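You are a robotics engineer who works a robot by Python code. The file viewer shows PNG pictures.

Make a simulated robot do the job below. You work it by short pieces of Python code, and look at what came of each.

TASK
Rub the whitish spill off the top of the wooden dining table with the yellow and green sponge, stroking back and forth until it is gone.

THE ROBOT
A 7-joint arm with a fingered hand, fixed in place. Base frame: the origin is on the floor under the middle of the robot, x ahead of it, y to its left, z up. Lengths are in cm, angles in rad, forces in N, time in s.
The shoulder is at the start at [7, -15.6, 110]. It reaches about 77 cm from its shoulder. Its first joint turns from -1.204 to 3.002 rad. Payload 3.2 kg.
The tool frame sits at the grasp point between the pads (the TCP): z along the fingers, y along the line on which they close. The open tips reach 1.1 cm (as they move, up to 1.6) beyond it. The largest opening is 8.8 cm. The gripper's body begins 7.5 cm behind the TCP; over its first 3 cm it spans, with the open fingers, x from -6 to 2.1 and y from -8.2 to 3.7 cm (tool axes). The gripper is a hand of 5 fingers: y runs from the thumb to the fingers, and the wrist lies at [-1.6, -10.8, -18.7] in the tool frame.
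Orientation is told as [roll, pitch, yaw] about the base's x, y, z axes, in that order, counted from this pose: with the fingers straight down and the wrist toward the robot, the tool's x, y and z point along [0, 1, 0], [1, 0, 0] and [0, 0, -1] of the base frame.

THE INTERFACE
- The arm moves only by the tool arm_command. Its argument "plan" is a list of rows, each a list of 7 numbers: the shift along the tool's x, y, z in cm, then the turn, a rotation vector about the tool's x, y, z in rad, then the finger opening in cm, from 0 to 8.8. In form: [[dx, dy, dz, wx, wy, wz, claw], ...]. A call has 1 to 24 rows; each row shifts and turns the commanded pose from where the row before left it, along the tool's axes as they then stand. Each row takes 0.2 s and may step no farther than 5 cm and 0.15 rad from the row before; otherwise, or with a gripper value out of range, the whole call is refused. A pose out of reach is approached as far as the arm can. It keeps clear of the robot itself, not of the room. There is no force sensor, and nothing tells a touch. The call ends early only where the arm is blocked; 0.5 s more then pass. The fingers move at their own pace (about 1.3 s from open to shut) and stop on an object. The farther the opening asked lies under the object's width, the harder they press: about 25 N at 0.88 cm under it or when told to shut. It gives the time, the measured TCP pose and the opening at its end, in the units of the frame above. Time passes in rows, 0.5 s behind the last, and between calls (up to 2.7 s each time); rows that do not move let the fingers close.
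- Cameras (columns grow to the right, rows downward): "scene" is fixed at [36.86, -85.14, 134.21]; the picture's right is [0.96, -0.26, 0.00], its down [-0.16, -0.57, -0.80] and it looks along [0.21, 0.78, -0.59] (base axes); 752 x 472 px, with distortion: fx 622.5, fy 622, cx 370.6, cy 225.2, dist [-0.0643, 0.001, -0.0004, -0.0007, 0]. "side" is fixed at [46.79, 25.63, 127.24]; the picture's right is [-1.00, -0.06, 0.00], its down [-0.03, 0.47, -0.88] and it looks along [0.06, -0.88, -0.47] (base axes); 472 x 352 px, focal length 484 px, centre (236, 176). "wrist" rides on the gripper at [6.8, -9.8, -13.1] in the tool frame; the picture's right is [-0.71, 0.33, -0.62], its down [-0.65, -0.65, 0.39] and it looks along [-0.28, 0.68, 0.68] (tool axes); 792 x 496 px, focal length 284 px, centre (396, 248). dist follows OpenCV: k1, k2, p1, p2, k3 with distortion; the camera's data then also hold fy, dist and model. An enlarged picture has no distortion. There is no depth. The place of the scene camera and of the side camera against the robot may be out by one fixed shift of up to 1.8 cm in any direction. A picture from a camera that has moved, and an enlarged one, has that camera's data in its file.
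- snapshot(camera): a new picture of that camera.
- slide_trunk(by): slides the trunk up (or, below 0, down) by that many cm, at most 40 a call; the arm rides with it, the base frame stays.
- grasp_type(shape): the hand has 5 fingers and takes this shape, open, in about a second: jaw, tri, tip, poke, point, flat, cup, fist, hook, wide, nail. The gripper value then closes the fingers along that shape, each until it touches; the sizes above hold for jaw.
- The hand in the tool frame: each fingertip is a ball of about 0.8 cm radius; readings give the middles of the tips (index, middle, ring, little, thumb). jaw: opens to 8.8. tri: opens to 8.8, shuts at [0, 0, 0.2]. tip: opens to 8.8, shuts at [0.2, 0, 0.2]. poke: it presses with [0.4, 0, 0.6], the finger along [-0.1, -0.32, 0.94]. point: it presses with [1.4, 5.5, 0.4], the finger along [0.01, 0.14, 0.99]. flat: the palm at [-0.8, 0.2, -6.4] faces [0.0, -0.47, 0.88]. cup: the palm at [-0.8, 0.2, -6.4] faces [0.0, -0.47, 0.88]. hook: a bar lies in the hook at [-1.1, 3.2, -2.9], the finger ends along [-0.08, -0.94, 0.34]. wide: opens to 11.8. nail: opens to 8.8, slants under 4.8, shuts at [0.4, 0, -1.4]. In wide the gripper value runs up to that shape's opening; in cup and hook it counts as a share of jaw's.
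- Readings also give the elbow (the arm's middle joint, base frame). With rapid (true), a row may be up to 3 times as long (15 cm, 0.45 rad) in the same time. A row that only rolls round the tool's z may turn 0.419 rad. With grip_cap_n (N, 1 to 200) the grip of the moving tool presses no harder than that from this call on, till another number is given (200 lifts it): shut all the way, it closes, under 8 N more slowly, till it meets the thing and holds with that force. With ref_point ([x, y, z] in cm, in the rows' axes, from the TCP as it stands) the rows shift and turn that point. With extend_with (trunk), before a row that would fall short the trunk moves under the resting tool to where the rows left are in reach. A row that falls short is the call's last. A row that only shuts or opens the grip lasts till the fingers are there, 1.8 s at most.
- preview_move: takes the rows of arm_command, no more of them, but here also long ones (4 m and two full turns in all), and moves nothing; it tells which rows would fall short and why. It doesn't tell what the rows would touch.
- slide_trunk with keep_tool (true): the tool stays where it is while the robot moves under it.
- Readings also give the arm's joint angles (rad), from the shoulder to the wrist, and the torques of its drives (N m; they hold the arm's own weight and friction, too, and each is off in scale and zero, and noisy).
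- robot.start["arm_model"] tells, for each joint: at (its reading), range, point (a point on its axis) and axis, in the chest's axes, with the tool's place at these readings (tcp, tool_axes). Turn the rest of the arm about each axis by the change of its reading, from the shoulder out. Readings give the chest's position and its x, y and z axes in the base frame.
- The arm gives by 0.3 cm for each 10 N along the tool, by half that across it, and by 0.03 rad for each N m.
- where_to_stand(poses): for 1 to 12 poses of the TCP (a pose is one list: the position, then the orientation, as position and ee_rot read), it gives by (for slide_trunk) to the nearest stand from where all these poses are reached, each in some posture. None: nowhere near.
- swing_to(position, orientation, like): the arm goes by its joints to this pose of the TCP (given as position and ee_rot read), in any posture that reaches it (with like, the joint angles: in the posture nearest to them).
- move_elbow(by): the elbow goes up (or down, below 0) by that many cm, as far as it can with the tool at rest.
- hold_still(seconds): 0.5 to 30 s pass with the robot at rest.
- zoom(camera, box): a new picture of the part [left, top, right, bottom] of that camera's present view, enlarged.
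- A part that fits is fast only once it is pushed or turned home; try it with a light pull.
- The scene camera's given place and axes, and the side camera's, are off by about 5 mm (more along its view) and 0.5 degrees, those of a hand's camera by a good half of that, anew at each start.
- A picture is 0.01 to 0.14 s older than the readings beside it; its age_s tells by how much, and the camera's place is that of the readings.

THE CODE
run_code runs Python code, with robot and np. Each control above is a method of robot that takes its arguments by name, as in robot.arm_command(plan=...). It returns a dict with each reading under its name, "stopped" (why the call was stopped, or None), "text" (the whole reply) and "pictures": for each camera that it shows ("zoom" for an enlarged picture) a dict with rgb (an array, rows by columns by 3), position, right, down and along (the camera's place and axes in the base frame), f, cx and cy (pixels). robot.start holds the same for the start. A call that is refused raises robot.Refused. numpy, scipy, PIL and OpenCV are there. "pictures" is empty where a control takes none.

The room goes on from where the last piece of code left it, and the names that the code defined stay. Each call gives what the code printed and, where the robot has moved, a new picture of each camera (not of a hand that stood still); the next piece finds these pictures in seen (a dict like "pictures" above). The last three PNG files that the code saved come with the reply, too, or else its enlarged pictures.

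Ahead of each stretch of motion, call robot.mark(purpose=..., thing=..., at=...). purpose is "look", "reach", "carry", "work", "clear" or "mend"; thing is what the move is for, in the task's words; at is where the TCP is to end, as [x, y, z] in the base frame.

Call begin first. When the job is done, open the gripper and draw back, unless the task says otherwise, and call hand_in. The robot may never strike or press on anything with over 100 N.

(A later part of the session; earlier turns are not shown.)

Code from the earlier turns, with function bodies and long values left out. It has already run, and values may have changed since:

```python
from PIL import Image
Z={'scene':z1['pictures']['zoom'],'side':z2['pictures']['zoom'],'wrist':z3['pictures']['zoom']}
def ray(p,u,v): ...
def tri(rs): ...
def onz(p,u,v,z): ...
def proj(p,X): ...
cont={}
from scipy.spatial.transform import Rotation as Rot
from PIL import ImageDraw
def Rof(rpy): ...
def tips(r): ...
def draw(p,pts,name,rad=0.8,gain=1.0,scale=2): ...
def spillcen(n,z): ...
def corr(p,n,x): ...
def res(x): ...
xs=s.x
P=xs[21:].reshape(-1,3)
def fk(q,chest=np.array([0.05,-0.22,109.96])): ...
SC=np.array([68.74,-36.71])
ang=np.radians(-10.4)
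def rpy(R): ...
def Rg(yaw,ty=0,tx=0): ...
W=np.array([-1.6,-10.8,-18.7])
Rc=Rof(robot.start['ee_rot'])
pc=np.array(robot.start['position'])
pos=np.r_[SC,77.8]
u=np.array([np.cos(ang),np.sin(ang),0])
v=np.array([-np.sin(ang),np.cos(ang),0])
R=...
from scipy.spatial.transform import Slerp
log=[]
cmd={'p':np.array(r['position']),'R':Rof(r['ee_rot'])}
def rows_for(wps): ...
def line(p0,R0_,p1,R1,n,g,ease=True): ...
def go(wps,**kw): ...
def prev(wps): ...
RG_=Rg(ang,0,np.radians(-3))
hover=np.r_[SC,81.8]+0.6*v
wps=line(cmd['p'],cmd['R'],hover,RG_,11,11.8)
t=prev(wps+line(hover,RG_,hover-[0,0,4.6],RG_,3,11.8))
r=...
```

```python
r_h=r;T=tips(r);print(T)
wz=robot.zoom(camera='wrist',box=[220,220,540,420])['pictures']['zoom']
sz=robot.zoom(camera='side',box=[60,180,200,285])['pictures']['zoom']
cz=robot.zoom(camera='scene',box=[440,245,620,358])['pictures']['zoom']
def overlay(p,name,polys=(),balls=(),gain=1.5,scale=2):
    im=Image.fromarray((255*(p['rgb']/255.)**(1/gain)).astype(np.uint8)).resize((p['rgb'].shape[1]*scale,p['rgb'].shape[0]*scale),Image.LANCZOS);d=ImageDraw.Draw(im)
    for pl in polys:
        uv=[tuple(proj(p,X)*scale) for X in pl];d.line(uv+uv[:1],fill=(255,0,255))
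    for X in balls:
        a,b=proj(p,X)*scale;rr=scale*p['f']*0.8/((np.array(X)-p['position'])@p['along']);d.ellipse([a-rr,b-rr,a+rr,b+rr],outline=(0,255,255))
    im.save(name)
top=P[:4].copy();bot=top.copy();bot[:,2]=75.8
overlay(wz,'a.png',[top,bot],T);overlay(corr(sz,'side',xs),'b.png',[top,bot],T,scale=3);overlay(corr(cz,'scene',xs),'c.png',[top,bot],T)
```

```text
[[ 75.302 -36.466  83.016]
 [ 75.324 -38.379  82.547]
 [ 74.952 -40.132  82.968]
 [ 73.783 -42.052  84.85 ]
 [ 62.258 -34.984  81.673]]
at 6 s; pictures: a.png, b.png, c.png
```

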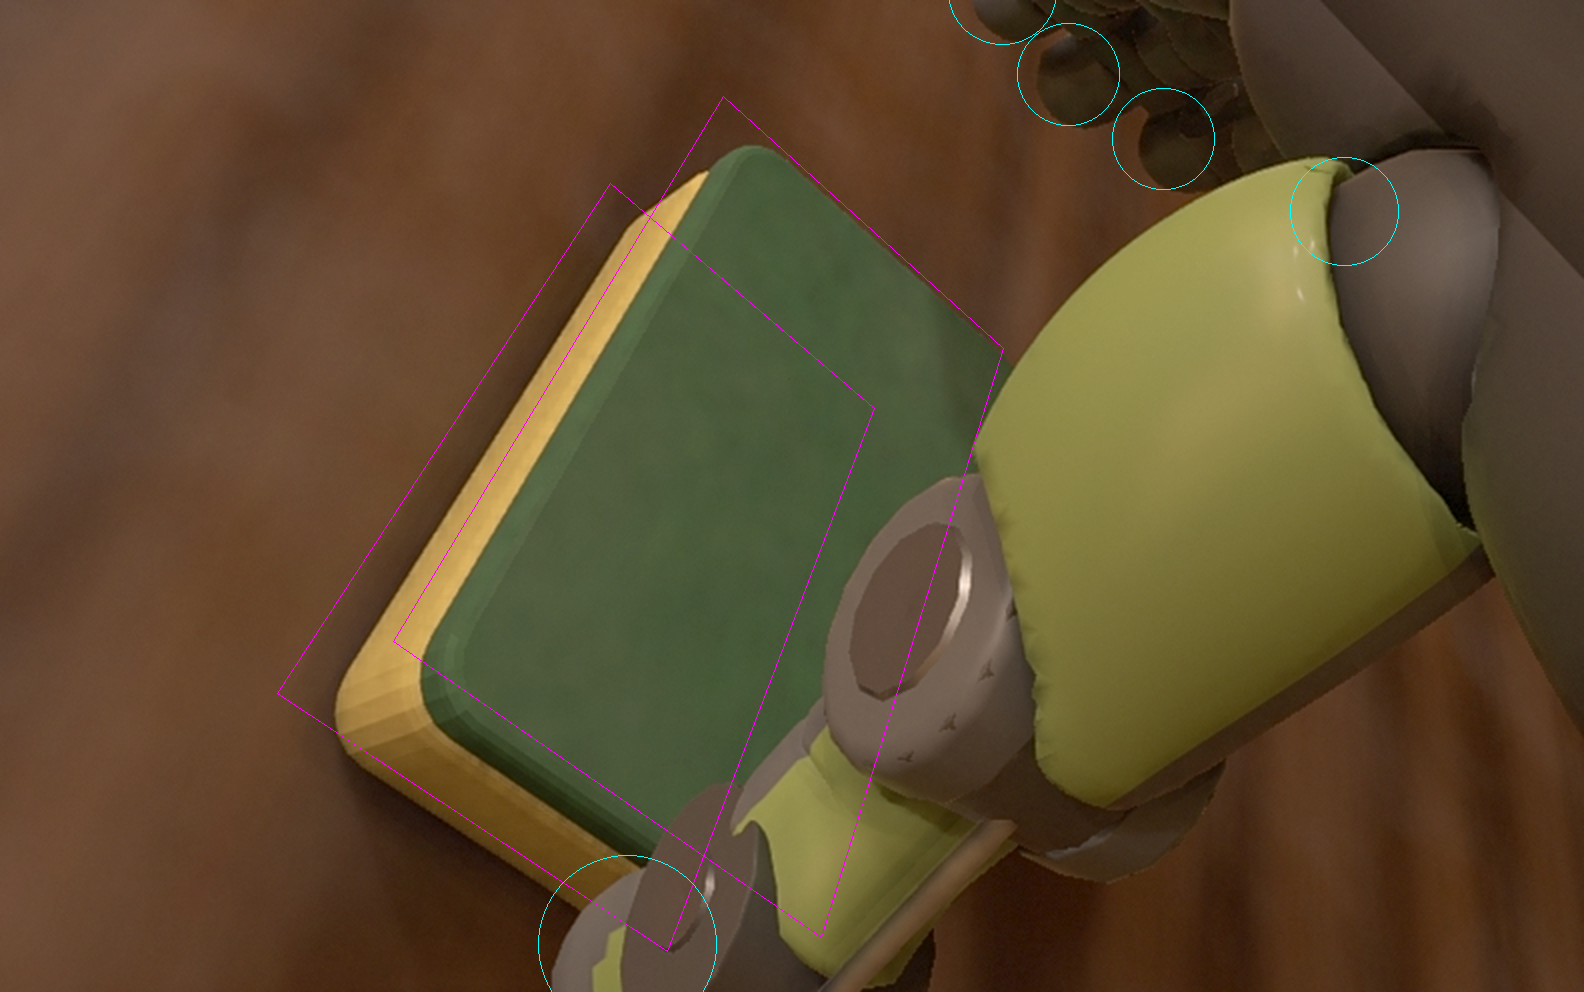

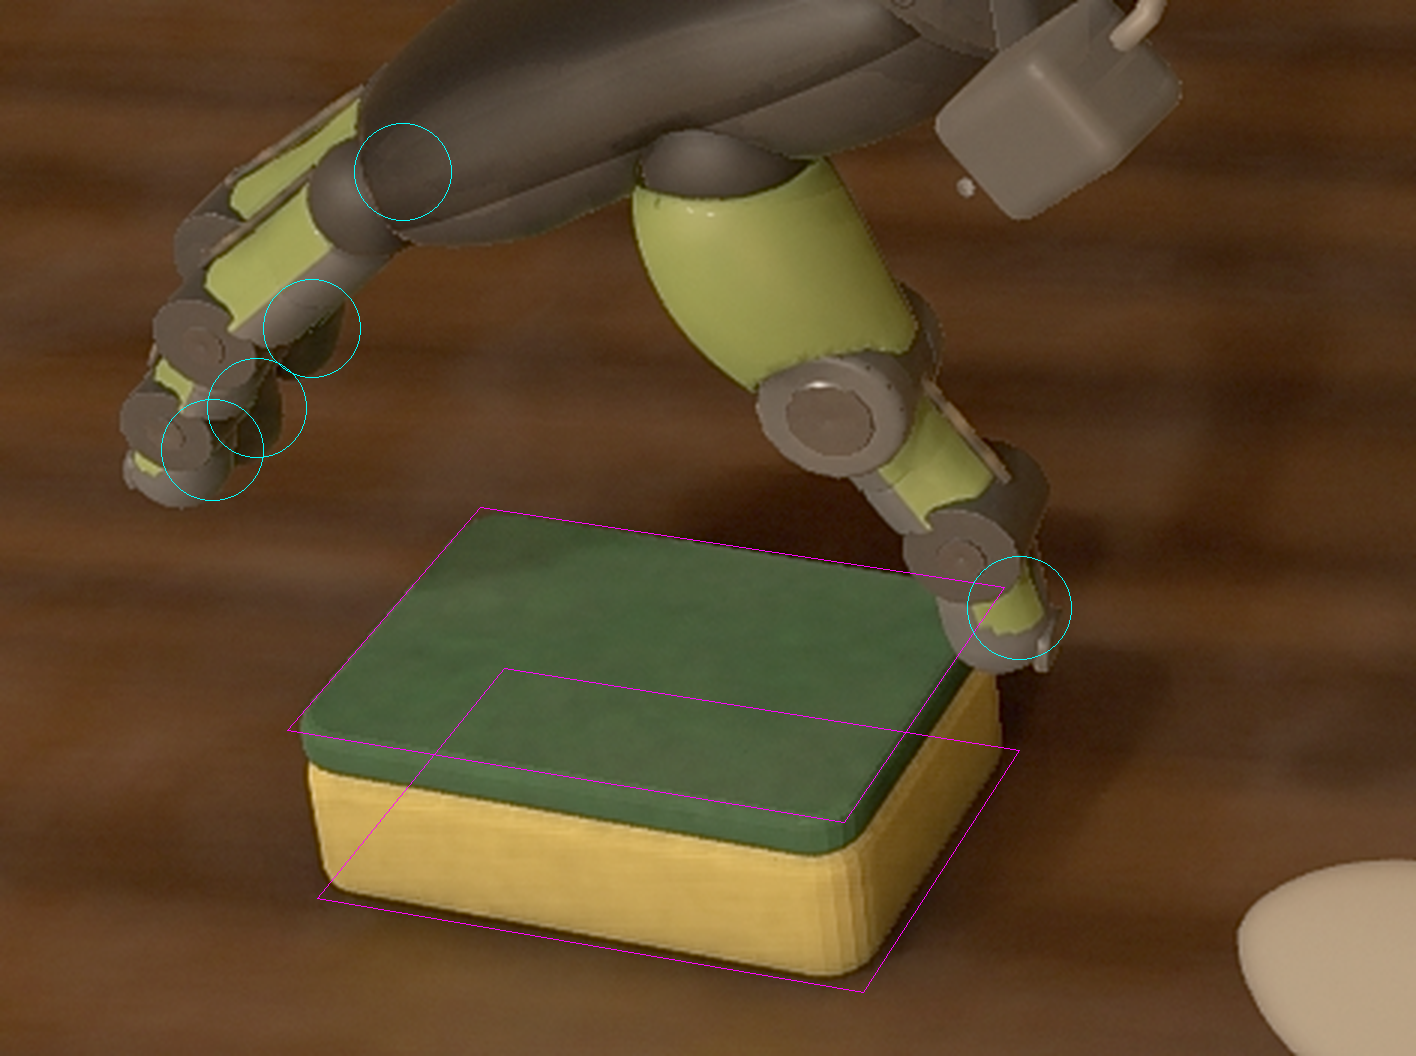

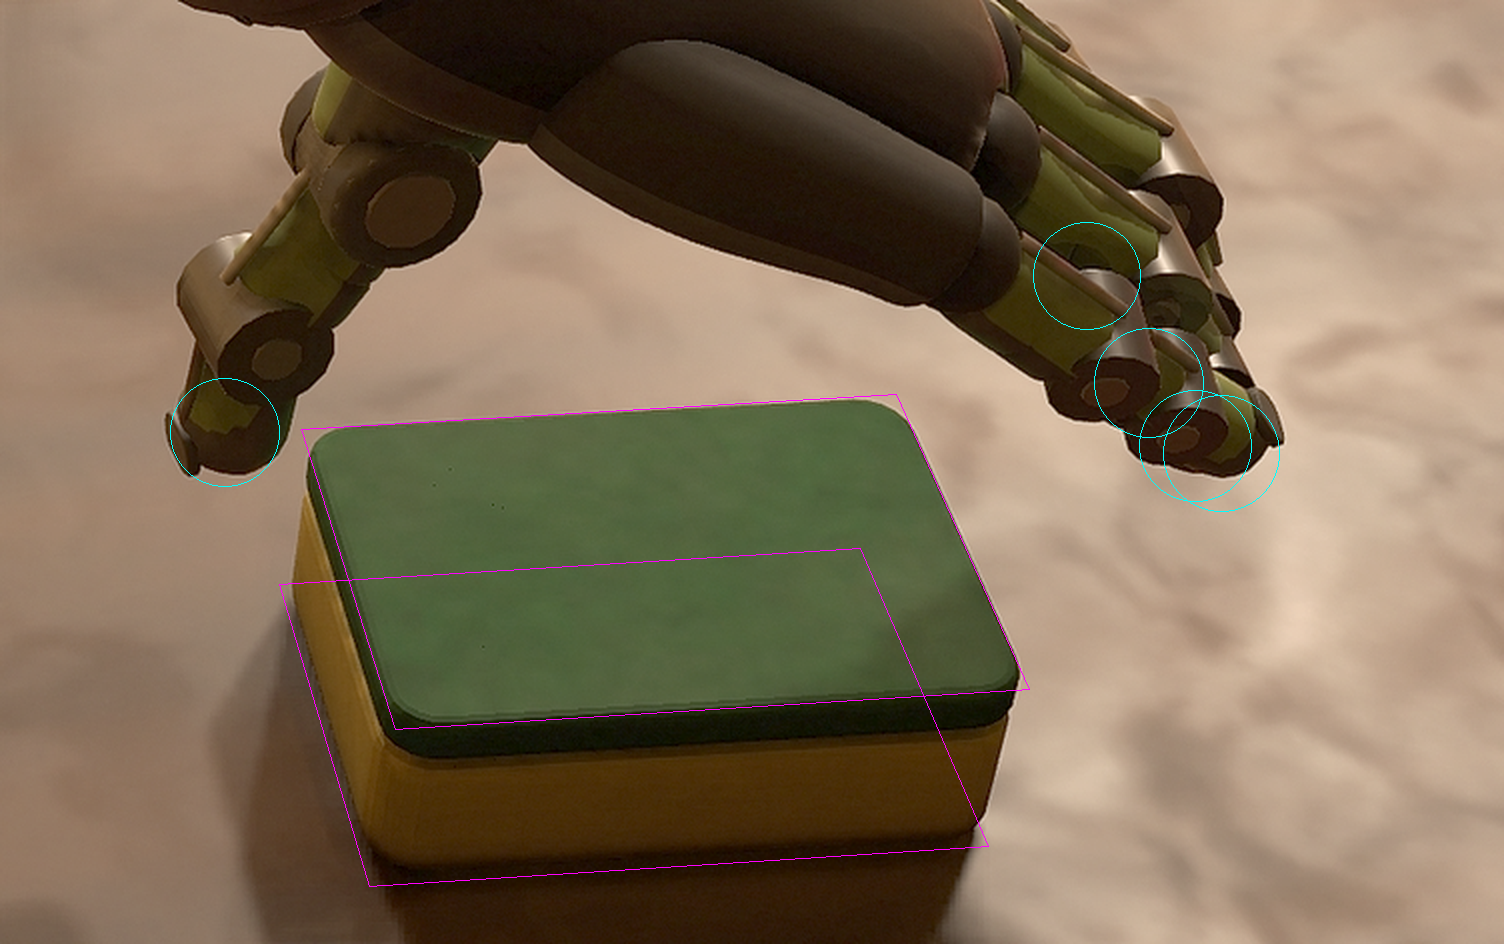

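```python
SC2=np.array([68.5,-37.05]);RG_=Rg(ang,0,np.radians(-2))
off=np.array(r['position'])-cmd['p']
grasp=np.r_[SC2,77.6]+0.6*v-off
robot.mark(purpose='reach',thing='yellow and green sponge',at=[float(a) for a in grasp+off])
wps=line(cmd['p'],cmd['R'],grasp,RG_,4,11.8)+[(grasp,RG_,8.2)]
t=prev(wps)
if 'every row is in reach' in t:
    r=go(wps);print(tips(r))
    sz=robot.zoom(camera='side',box=[60,190,200,295])['pictures']['zoom']
    cz=robot.zoom(camera='scene',box=[440,255,620,368])['pictures']['zoom']
    overlay(corr(sz,'side',xs),'b.png',[top,bot],[],scale=2);overlay(corr(cz,'scene',xs),'c.png',[top,bot],[],scale=1)
```

```text
every row is in reach
fingertips at the last pose, as now bent (base frame): [[74.8, -36.5, 79.1], [74.8, -38.5, 78.7], [74.4, -40.2, 79.1], [73.3, -42.1, 80.9], [61.7, -35.1, 78.0]]
clock: 8.6
position: [68.65, -36.5, 77.81]
ee_rot: [0.0, -0.037, -0.179]
finger_gap: 8.76
shape: wide
fingertips: [[0.93, 4.87, -0.06], [-1.01, 5.04, 0.25], [-2.78, 4.96, -0.01], [-4.53, 4.57, -1.96], [-0.01, -5.46, 0.21]]
joint angles: [1.733, 0.089, -0.976, 0.66, -1.754, 0.763, 2.475]
joint torques: [14.83, -0.67, -3.11, -2.74, 0.18, -0.25, 0.02]
elbow: [31.26, -20.24, 101.09]
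joints allow a turn about the tool's z of: [0.349, -0.175]
trunk travel left (down, up): [-61.5, 22.5]
chest position: [0.14, -0.08, 98.95]
chest axes: [[1.0, 0.0, -0.0011], [0.0, 1.0, 0.0013], [0.0011, -0.0013, 1.0]]
cmd [ 68.507 -36.38   77.79 ] [ 0.    -0.035 -0.182] err [ 0.143 -0.12   0.02 ]
[[ 73.602 -36.451  78.05 ]
 [ 73.435 -38.392  77.747]
 [ 73.032 -40.118  78.003]
 [ 72.266 -41.758  79.938]
 [ 63.287 -35.54   77.398]]
at 9 s; pictures: scene, wrist, side, b.png, c.png
```

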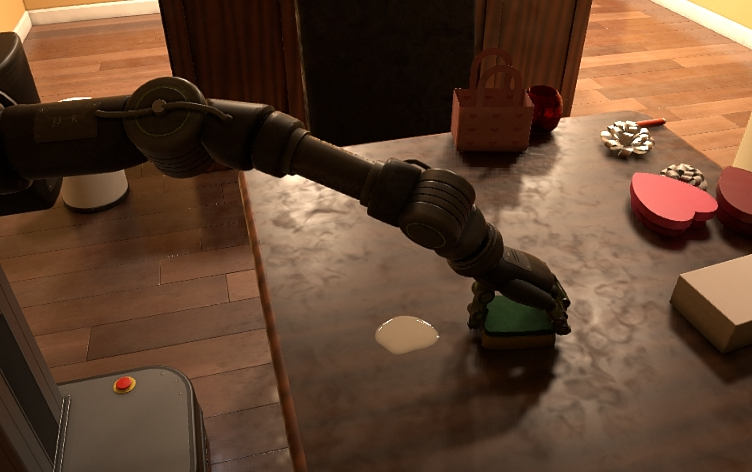

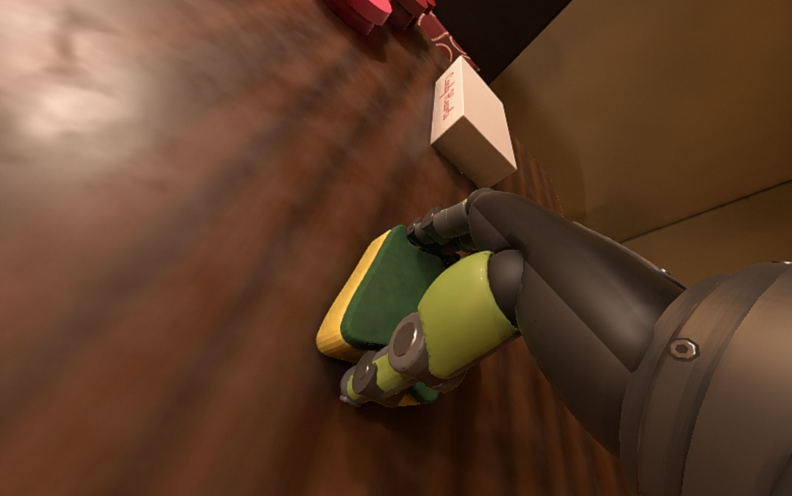

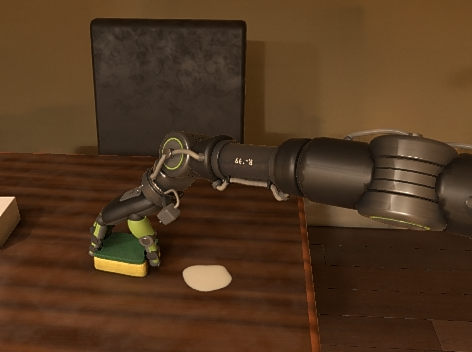

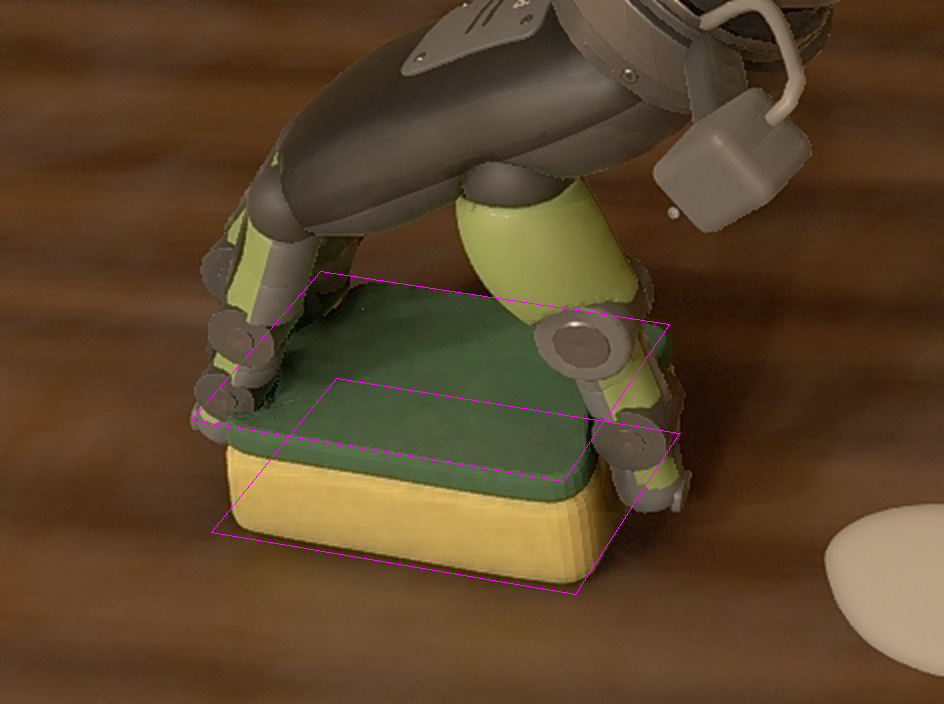

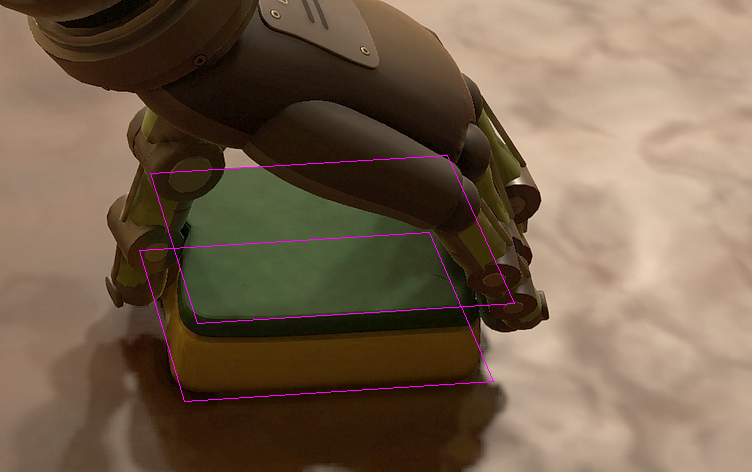

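```python
r_g=r;grasp_cmd=cmd['p'].copy();G=8.2
wz_g=robot.zoom(camera='wrist',box=[250,200,540,420])['pictures']['zoom']
Q=np.array([onz(corr(Z['side'],'side',xs),a,b,P[4,2]) for a,b in cont['side']])
su,sv=Q@u,Q@v;print(su.min(),su.max(),sv.min(),sv.max())
spill_c=u*(su.min()+su.max())/2+v*(sv.min()+sv.max())/2;print(spill_c)
W0=grasp_cmd+np.r_[spill_c[:2]-np.array([68.3,-36.75]),0];print(W0)
start=W0-6.8*v+[0,0,0.4]
def bez(ps,n,R,g):
    from math import comb
    out=[];m=len(ps)-1
    for i in range(1,n+1):
        t=i/n;t=0.6*t+0.4*(0.5-0.5*np.cos(np.pi*t))
        out.append((sum(comb(m,k)*t**k*(1-t)**(m-k)*np.array(ps[k]) for k in range(m+1)),R,g))
    return out
wps=bez([grasp_cmd,grasp_cmd+[0,0,3.6],start+[0,0,3.2],start],8,RG_,G)
robot.mark(purpose='carry',thing='yellow and green sponge',at=[float(a) for a in start])
t=prev(wps)
if 'every row is in reach' in t:
    r=go(wps);print(tips(r))
    sz=robot.zoom(camera='side',box=[130,195,270,300])['pictures']['zoom']
    cz=robot.zoom(camera='scene',box=[320,290,500,403])['pictures']['zoom']
```

```text
56.64996756136679 64.30222063444839 -26.38635186734268 -20.06667664636587
[ 55.29  -33.762   0.   ]
[ 55.496 -33.392  77.79 ]
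every row is in reach
fingertips at the last pose, as now bent (base frame): [[58.5, -39.9, 78.3], [58.3, -41.8, 78.0], [58.1, -43.6, 78.4], [57.4, -45.2, 80.1], [50.6, -39.3, 77.7]]
clock: 11.1
position: [54.18, -40.11, 78.29]
ee_rot: [0.001, -0.034, -0.176]
finger_gap: 7.83
shape: wide
fingertips: [[0.88, 4.25, 0.09], [-1.02, 4.46, 0.43], [-2.79, 4.13, -0.03], [-4.52, 3.87, -1.55], [0.0, -5.14, 0.22]]
joint angles: [2.19, -0.014, -0.822, 1.581, -1.48, 0.71, 1.653]
joint torques: [11.61, -2.43, -4.23, -4.05, 0.32, 0.09, 0.07]
elbow: [28.48, -17.33, 111.95]
joints allow a turn about the tool's z of: [0.698, -1.222]
trunk travel left (down, up): [-61.5, 22.5]
chest position: [0.12, -0.1, 99.0]
chest axes: [[1.0, 0.0, -0.0009], [0.0, 1.0, 0.0015], [0.0009, -0.0015, 1.0]]
cmd [ 54.269 -40.08   78.19 ] [ 0.    -0.035 -0.182] err [-0.089 -0.03   0.1  ]
[[ 58.519 -39.988  78.345]
 [ 58.404 -41.897  78.011]
 [ 57.754 -43.579  78.458]
 [ 57.145 -45.23   79.966]
 [ 49.13  -39.212  77.895]]
at 11 s; pictures: scene, wrist, side, 075_zoom.png, 078_zoom.png, 079_zoom.png
```

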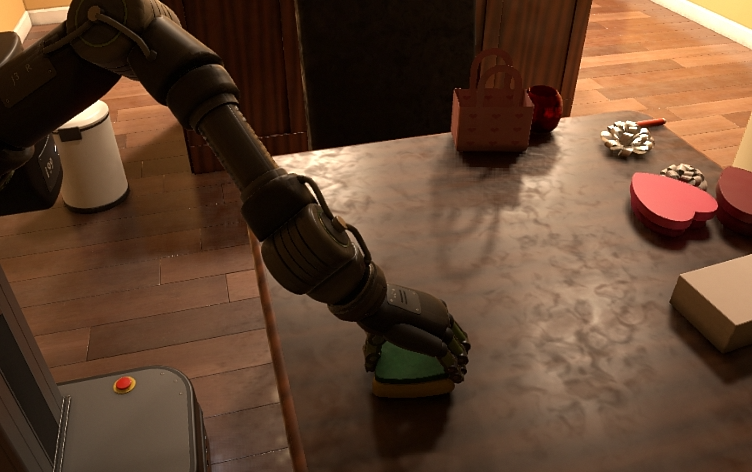

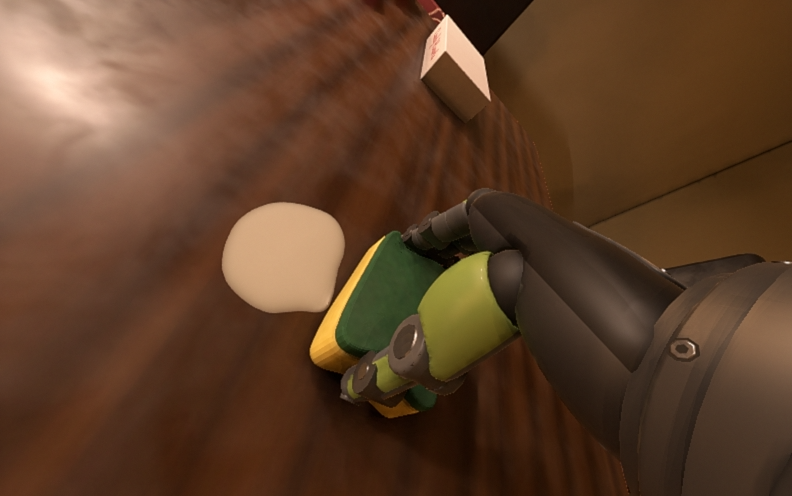

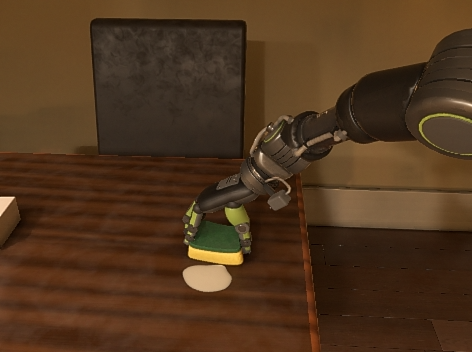

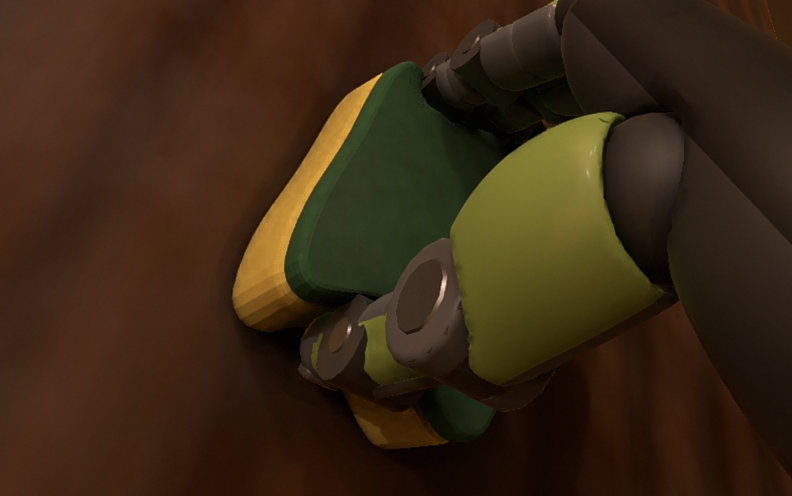

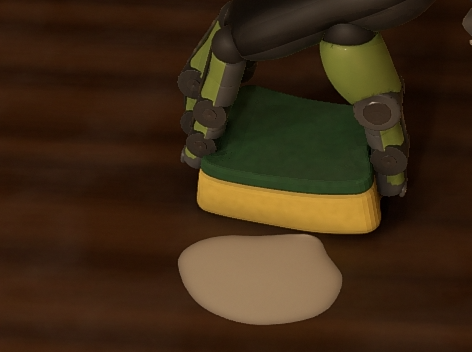

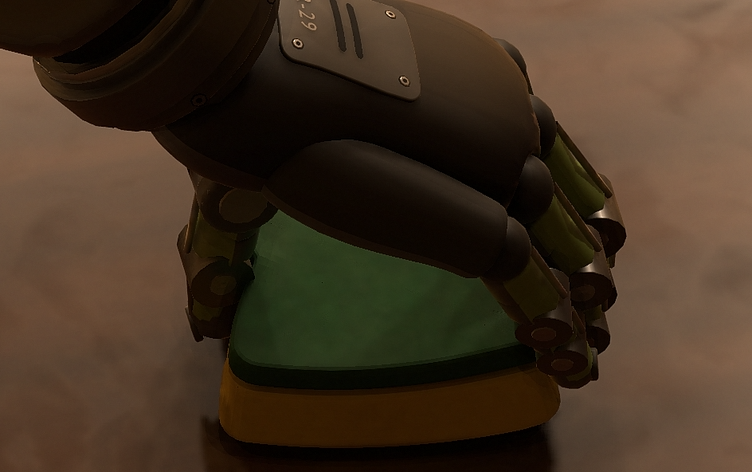

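```python
r_s=r
wz=robot.zoom(camera='wrist',box=[200,190,540,420])['pictures']['zoom']
sz=robot.zoom(camera='side',box=[170,215,270,295])['pictures']['zoom']
cz=robot.zoom(camera='scene',box=[350,325,480,407])['pictures']['zoom']
def rect(c,L,Wd,z): return [np.r_[c[:2],z]+a*L/2*u+b*Wd/2*v for a,b in ((-1,1),(1,1),(1,-1),(-1,-1))]
cfit=spill_c-6.8*v
overlay(corr(sz,'side',xs),'b.png',[rect(cfit,9.2,6.4,76.3),rect(cfit,9.2,6.4,79.6)],[],scale=3)
overlay(corr(cz,'scene',xs),'c.png',[rect(cfit,9.2,6.4,76.3),rect(cfit,9.2,6.4,79.6)],[],scale=2,gain=2)
cw=cfit+[-0.25,-0.35,0]
overlay(wz,'a.png',[rect(cw,9.2,6.4,76.3),rect(cw,9.2,6.4,79.6),Q[::5]+[-0.25,-0.35,0]],tips(r))
```

```text
at 11 s; pictures: b.png, c.png, a.png
```

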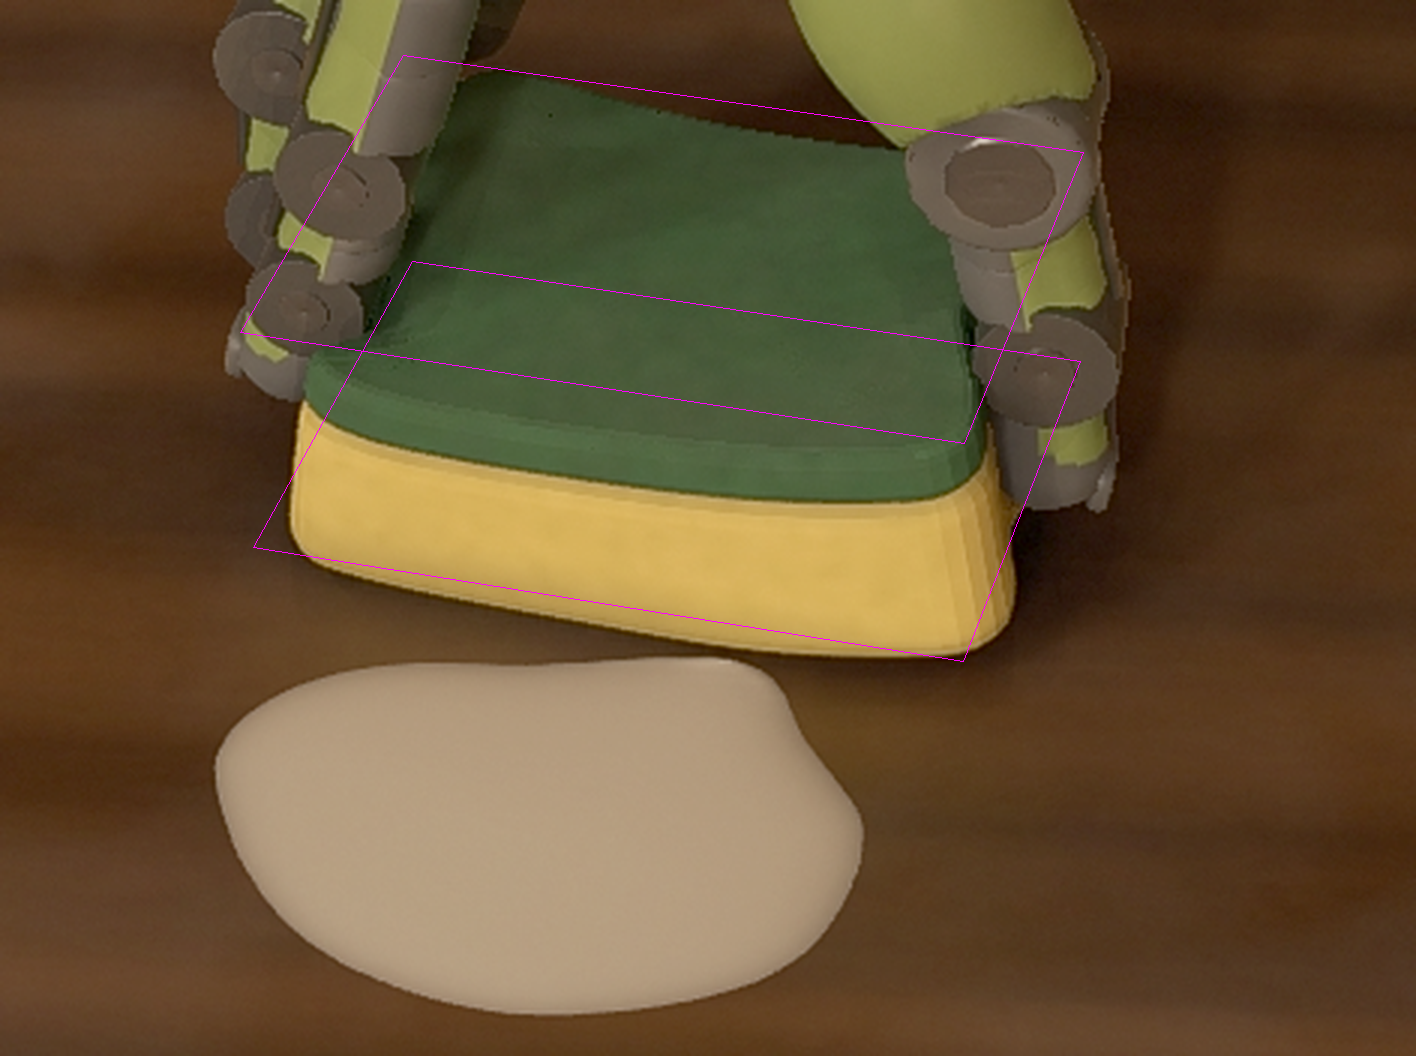

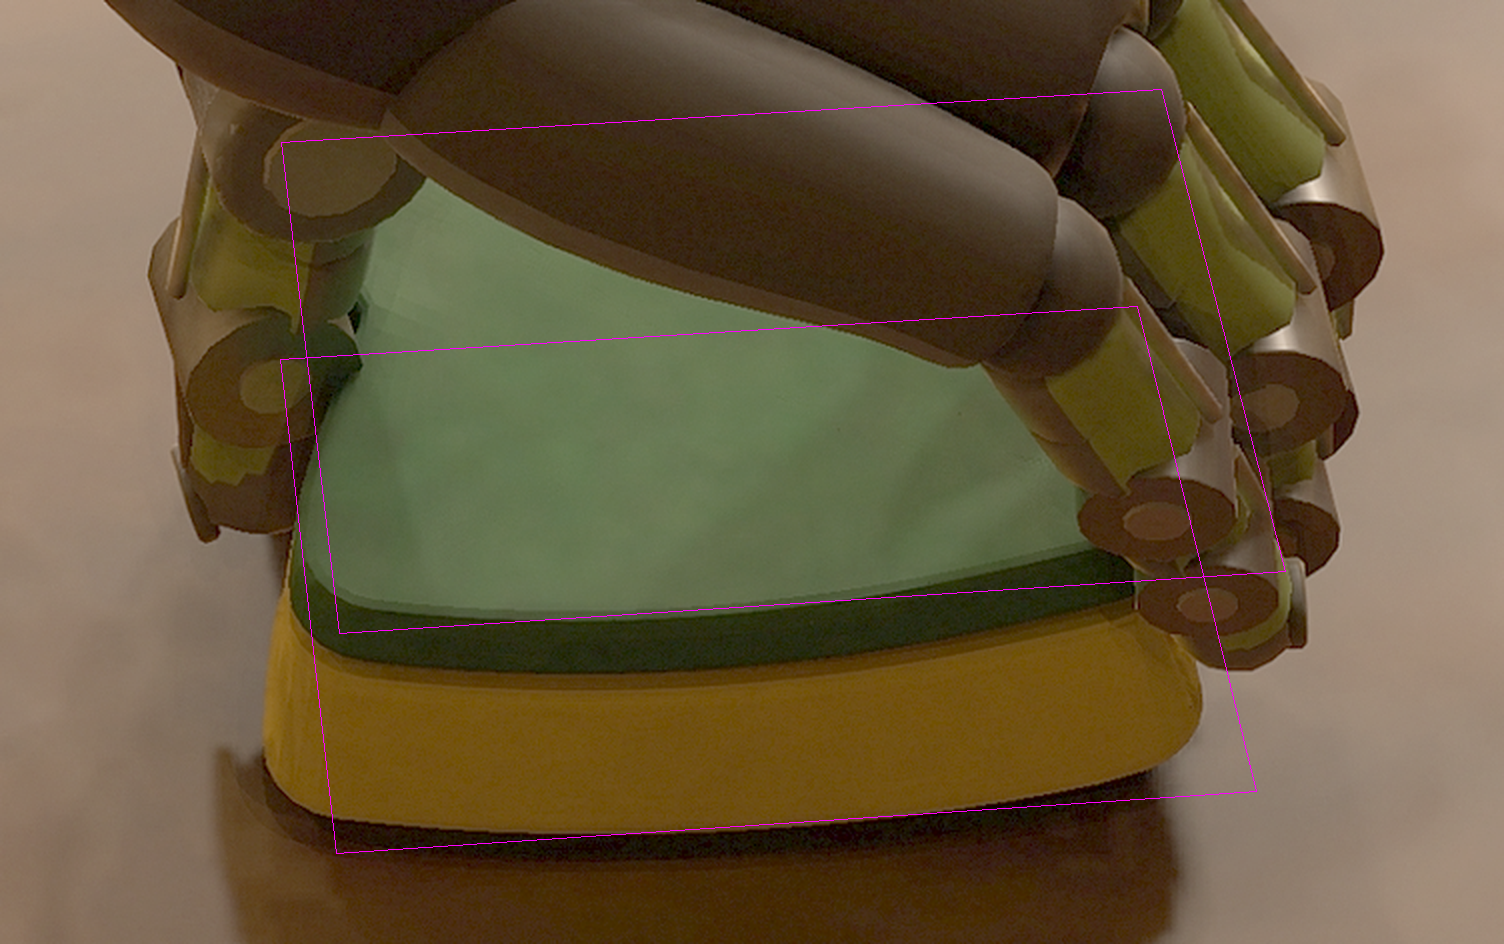

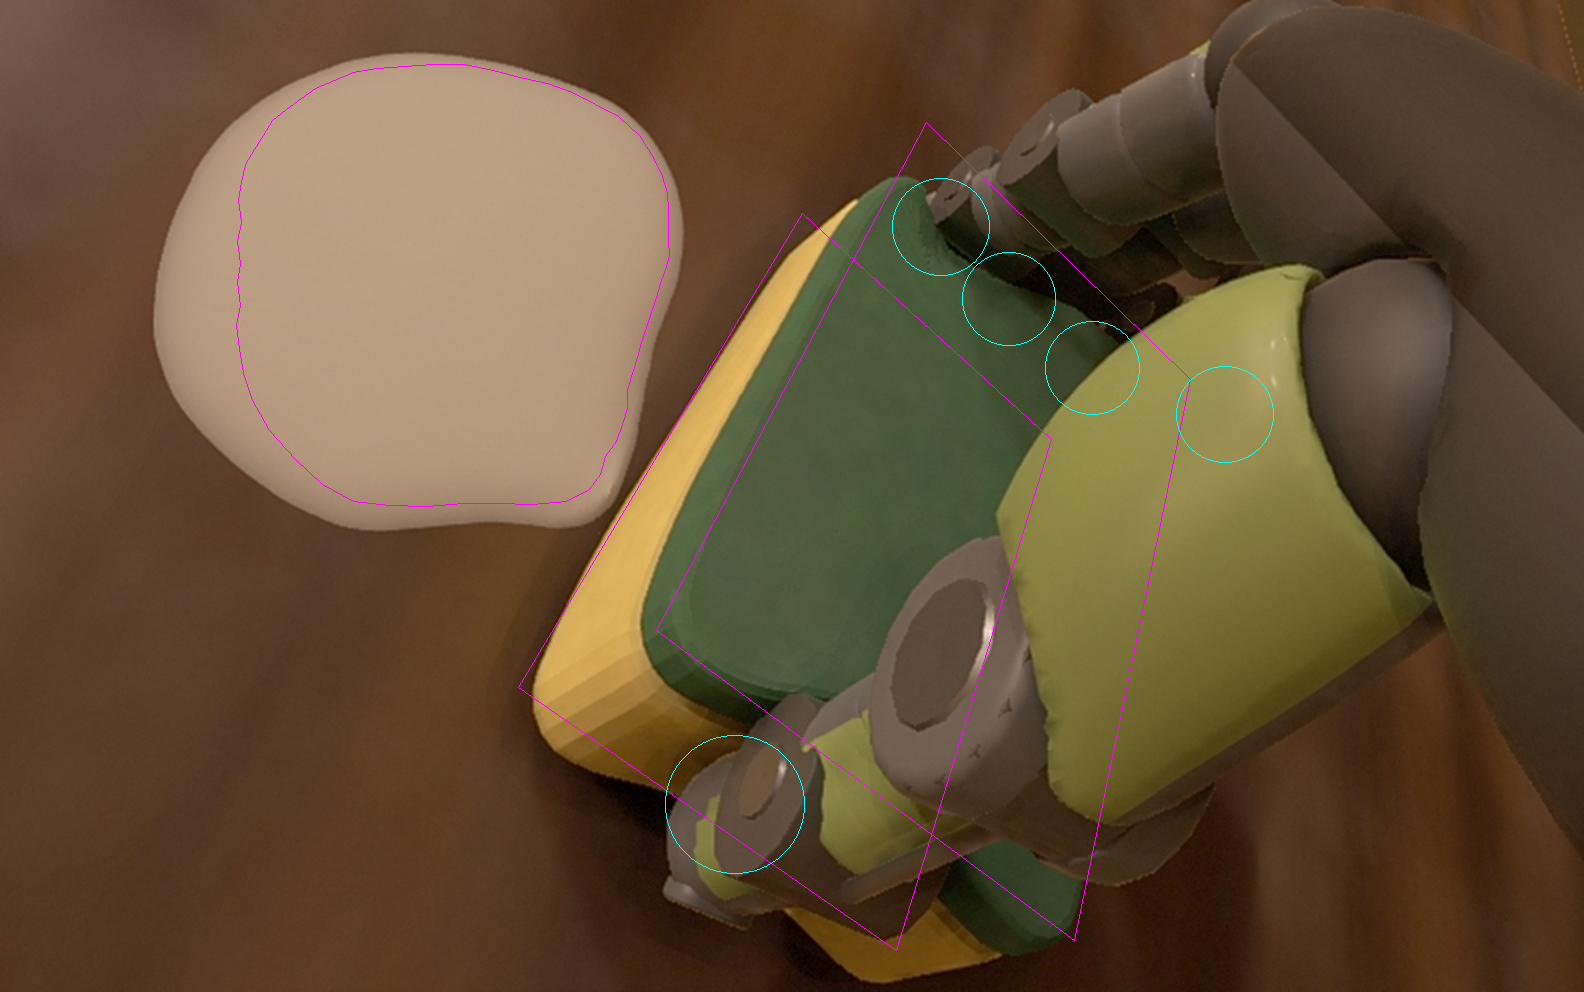

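```python
RW=Rg(ang,0,np.radians(-0.5))
Wc=W0+0.55*u+0.4*v;Wc[2]=77.25
def stroke(a,b,n,du0=0,du1=0,z=None):
    out=[]
    for i in range(1,n+1):
        t=i/n;t=0.3*t+0.7*(0.5-0.5*np.cos(np.pi*t))
        p=Wc+(a+(b-a)*t)*v+(du0+(du1-du0)*t)*u
        if z is not None:p[2]=z
        out.append((p,RW,G))
    return out
p1=Wc-7.0*v
wps=line(cmd['p'],cmd['R'],p1,RW,2,G)+stroke(-7.0,5.5,6)+stroke(5.5,-6.5,6)
robot.mark(purpose='work',thing='whitish spill',at=[float(a) for a in wps[-1][0]])
t=prev(wps)
if 'every row is in reach' in t:
    r=go(wps);print(tips(r))
    wz=robot.zoom(camera='wrist',box=[140,160,540,420])['pictures']['zoom']
    sz=robot.zoom(camera='side',box=[140,210,280,315])['pictures']['zoom']
    cz=robot.zoom(camera='scene',box=[320,290,500,403])['pictures']['zoom']
```

```text
every row is in reach
fingertips at the last pose, as now bent (base frame): [[59.3, -39.3, 77.2], [59.0, -41.2, 77.0], [58.4, -42.9, 77.4], [57.8, -44.5, 79.0], [49.7, -38.5, 77.1]]
clock: 14.3
position: [54.98, -39.26, 77.55]
ee_rot: [-0.001, -0.006, -0.18]
finger_gap: 7.89
shape: wide
fingertips: [[0.91, 4.37, 0.13], [-1.02, 4.46, 0.43], [-2.79, 4.13, -0.03], [-4.52, 3.87, -1.55], [0.11, -5.41, 0.19]]
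joint angles: [2.222, 0.049, -0.726, 1.536, -1.62, 0.618, 1.723]
joint torques: [10.67, -1.95, -4.23, -3.31, 0.13, -0.63, -0.07]
elbow: [27.91, -18.64, 112.36]
joints allow a turn about the tool's z of: [0.698, -1.047]
trunk travel left (down, up): [-61.5, 22.5]
chest position: [0.02, -0.12, 98.99]
chest axes: [[1.0, 0.0, -0.0004], [0.0, 1.0, 0.0007], [0.0004, -0.0007, 1.0]]
cmd [ 54.936 -39.491  77.25 ] [-0.    -0.009 -0.182] err [0.044 0.231 0.3  ]
[[ 59.443 -39.147  77.445]
 [ 59.188 -41.063  77.148]
 [ 58.544 -42.744  77.608]
 [ 57.969 -44.397  79.128]
 [ 49.678 -38.184  77.327]]
at 14 s; pictures: scene, wrist, side, 086_zoom.png, 087_zoom.png, 088_zoom.png
```

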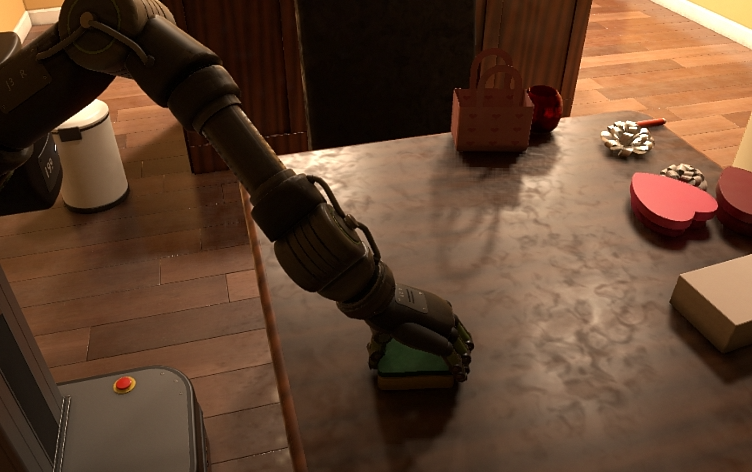

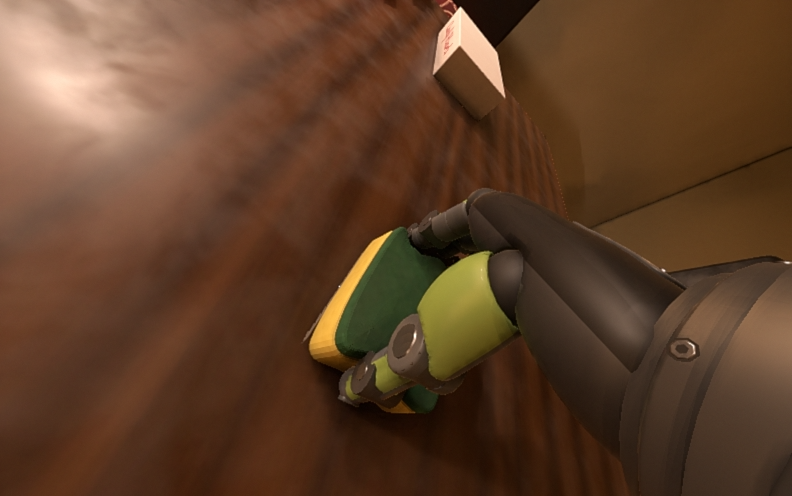

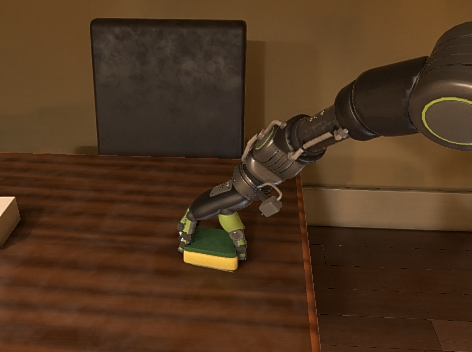

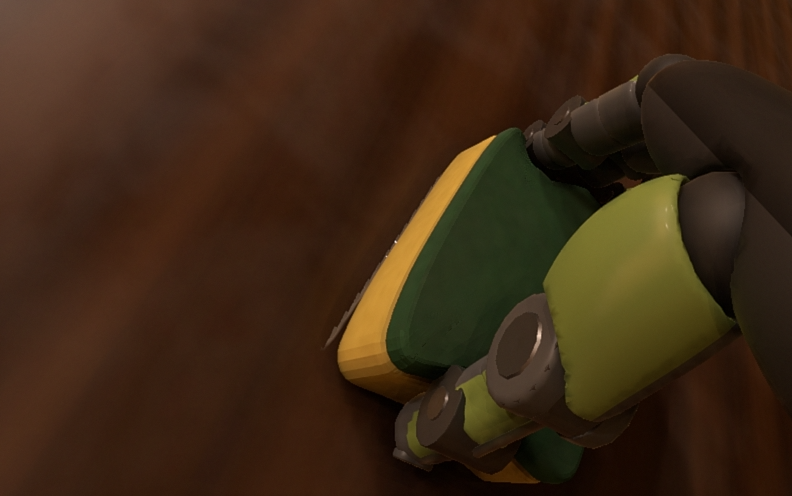

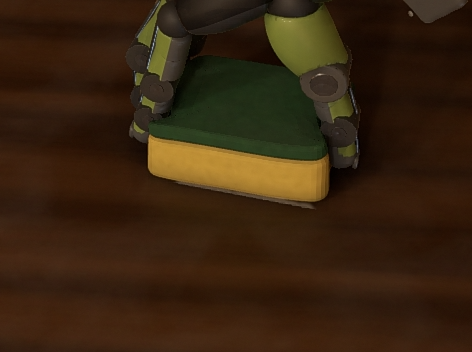

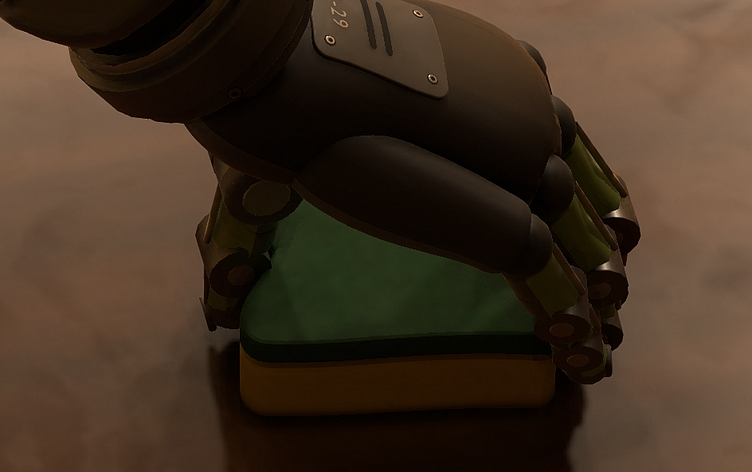

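```python
wps=stroke(-6.5,5.5,6,0,-0.8)+stroke(5.5,-7.5,6,-0.8,-0.8)+stroke(-7.5,5.5,6,-0.8,0.7)+stroke(5.5,-8.5,6,0.7,0.3)
robot.mark(purpose='work',thing='whitish spill',at=[float(a) for a in wps[-1][0]])
t=prev(wps)
if 'every row is in reach' in t:
    r=go(wps);print(tips(r))
    wz=robot.zoom(camera='wrist',box=[20,110,500,420])['pictures']['zoom']
    sz=robot.zoom(camera='side',box=[140,220,280,325])['pictures']['zoom']
    cz=robot.zoom(camera='scene',box=[320,310,500,423])['pictures']['zoom']
    overlay(wz,'a.png',gain=1.8);overlay(sz,'b.png',gain=1.8);overlay(cz,'c.png',gain=1.8,scale=1)
```

```text
every row is in reach
fingertips at the last pose, as now bent (base frame): [[59.3, -41.3, 77.3], [59.0, -43.2, 77.0], [58.3, -44.9, 77.4], [57.7, -46.5, 79.0], [49.6, -40.4, 77.1]]
clock: 19.5
position: [54.78, -41.37, 77.53]
ee_rot: [0.0, -0.006, -0.18]
finger_gap: 7.89
shape: wide
fingertips: [[0.91, 4.37, 0.13], [-1.02, 4.46, 0.43], [-2.79, 4.13, -0.03], [-4.52, 3.87, -1.55], [0.11, -5.41, 0.19]]
joint angles: [2.225, 0.133, -0.717, 1.477, -1.696, 0.614, 1.737]
joint torques: [10.32, -1.9, -4.02, -3.7, 0.11, -0.55, -0.11]
elbow: [27.6, -20.72, 112.2]
joints allow a turn about the tool's z of: [0.698, -1.047]
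trunk travel left (down, up): [-61.5, 22.5]
chest position: [0.03, -0.15, 98.98]
chest axes: [[1.0, 0.0001, -0.0004], [-0.0001, 1.0, 0.0011], [0.0004, -0.0011, 1.0]]
cmd [ 54.87  -41.512  77.25 ] [-0.    -0.009 -0.182] err [-0.09   0.142  0.28 ]
[[ 59.243 -41.257  77.426]
 [ 58.988 -43.172  77.127]
 [ 58.344 -44.854  77.585]
 [ 57.769 -46.508  79.103]
 [ 49.478 -40.293  77.308]]
at 19 s; pictures: scene, wrist, side, a.png, b.png, c.png
```

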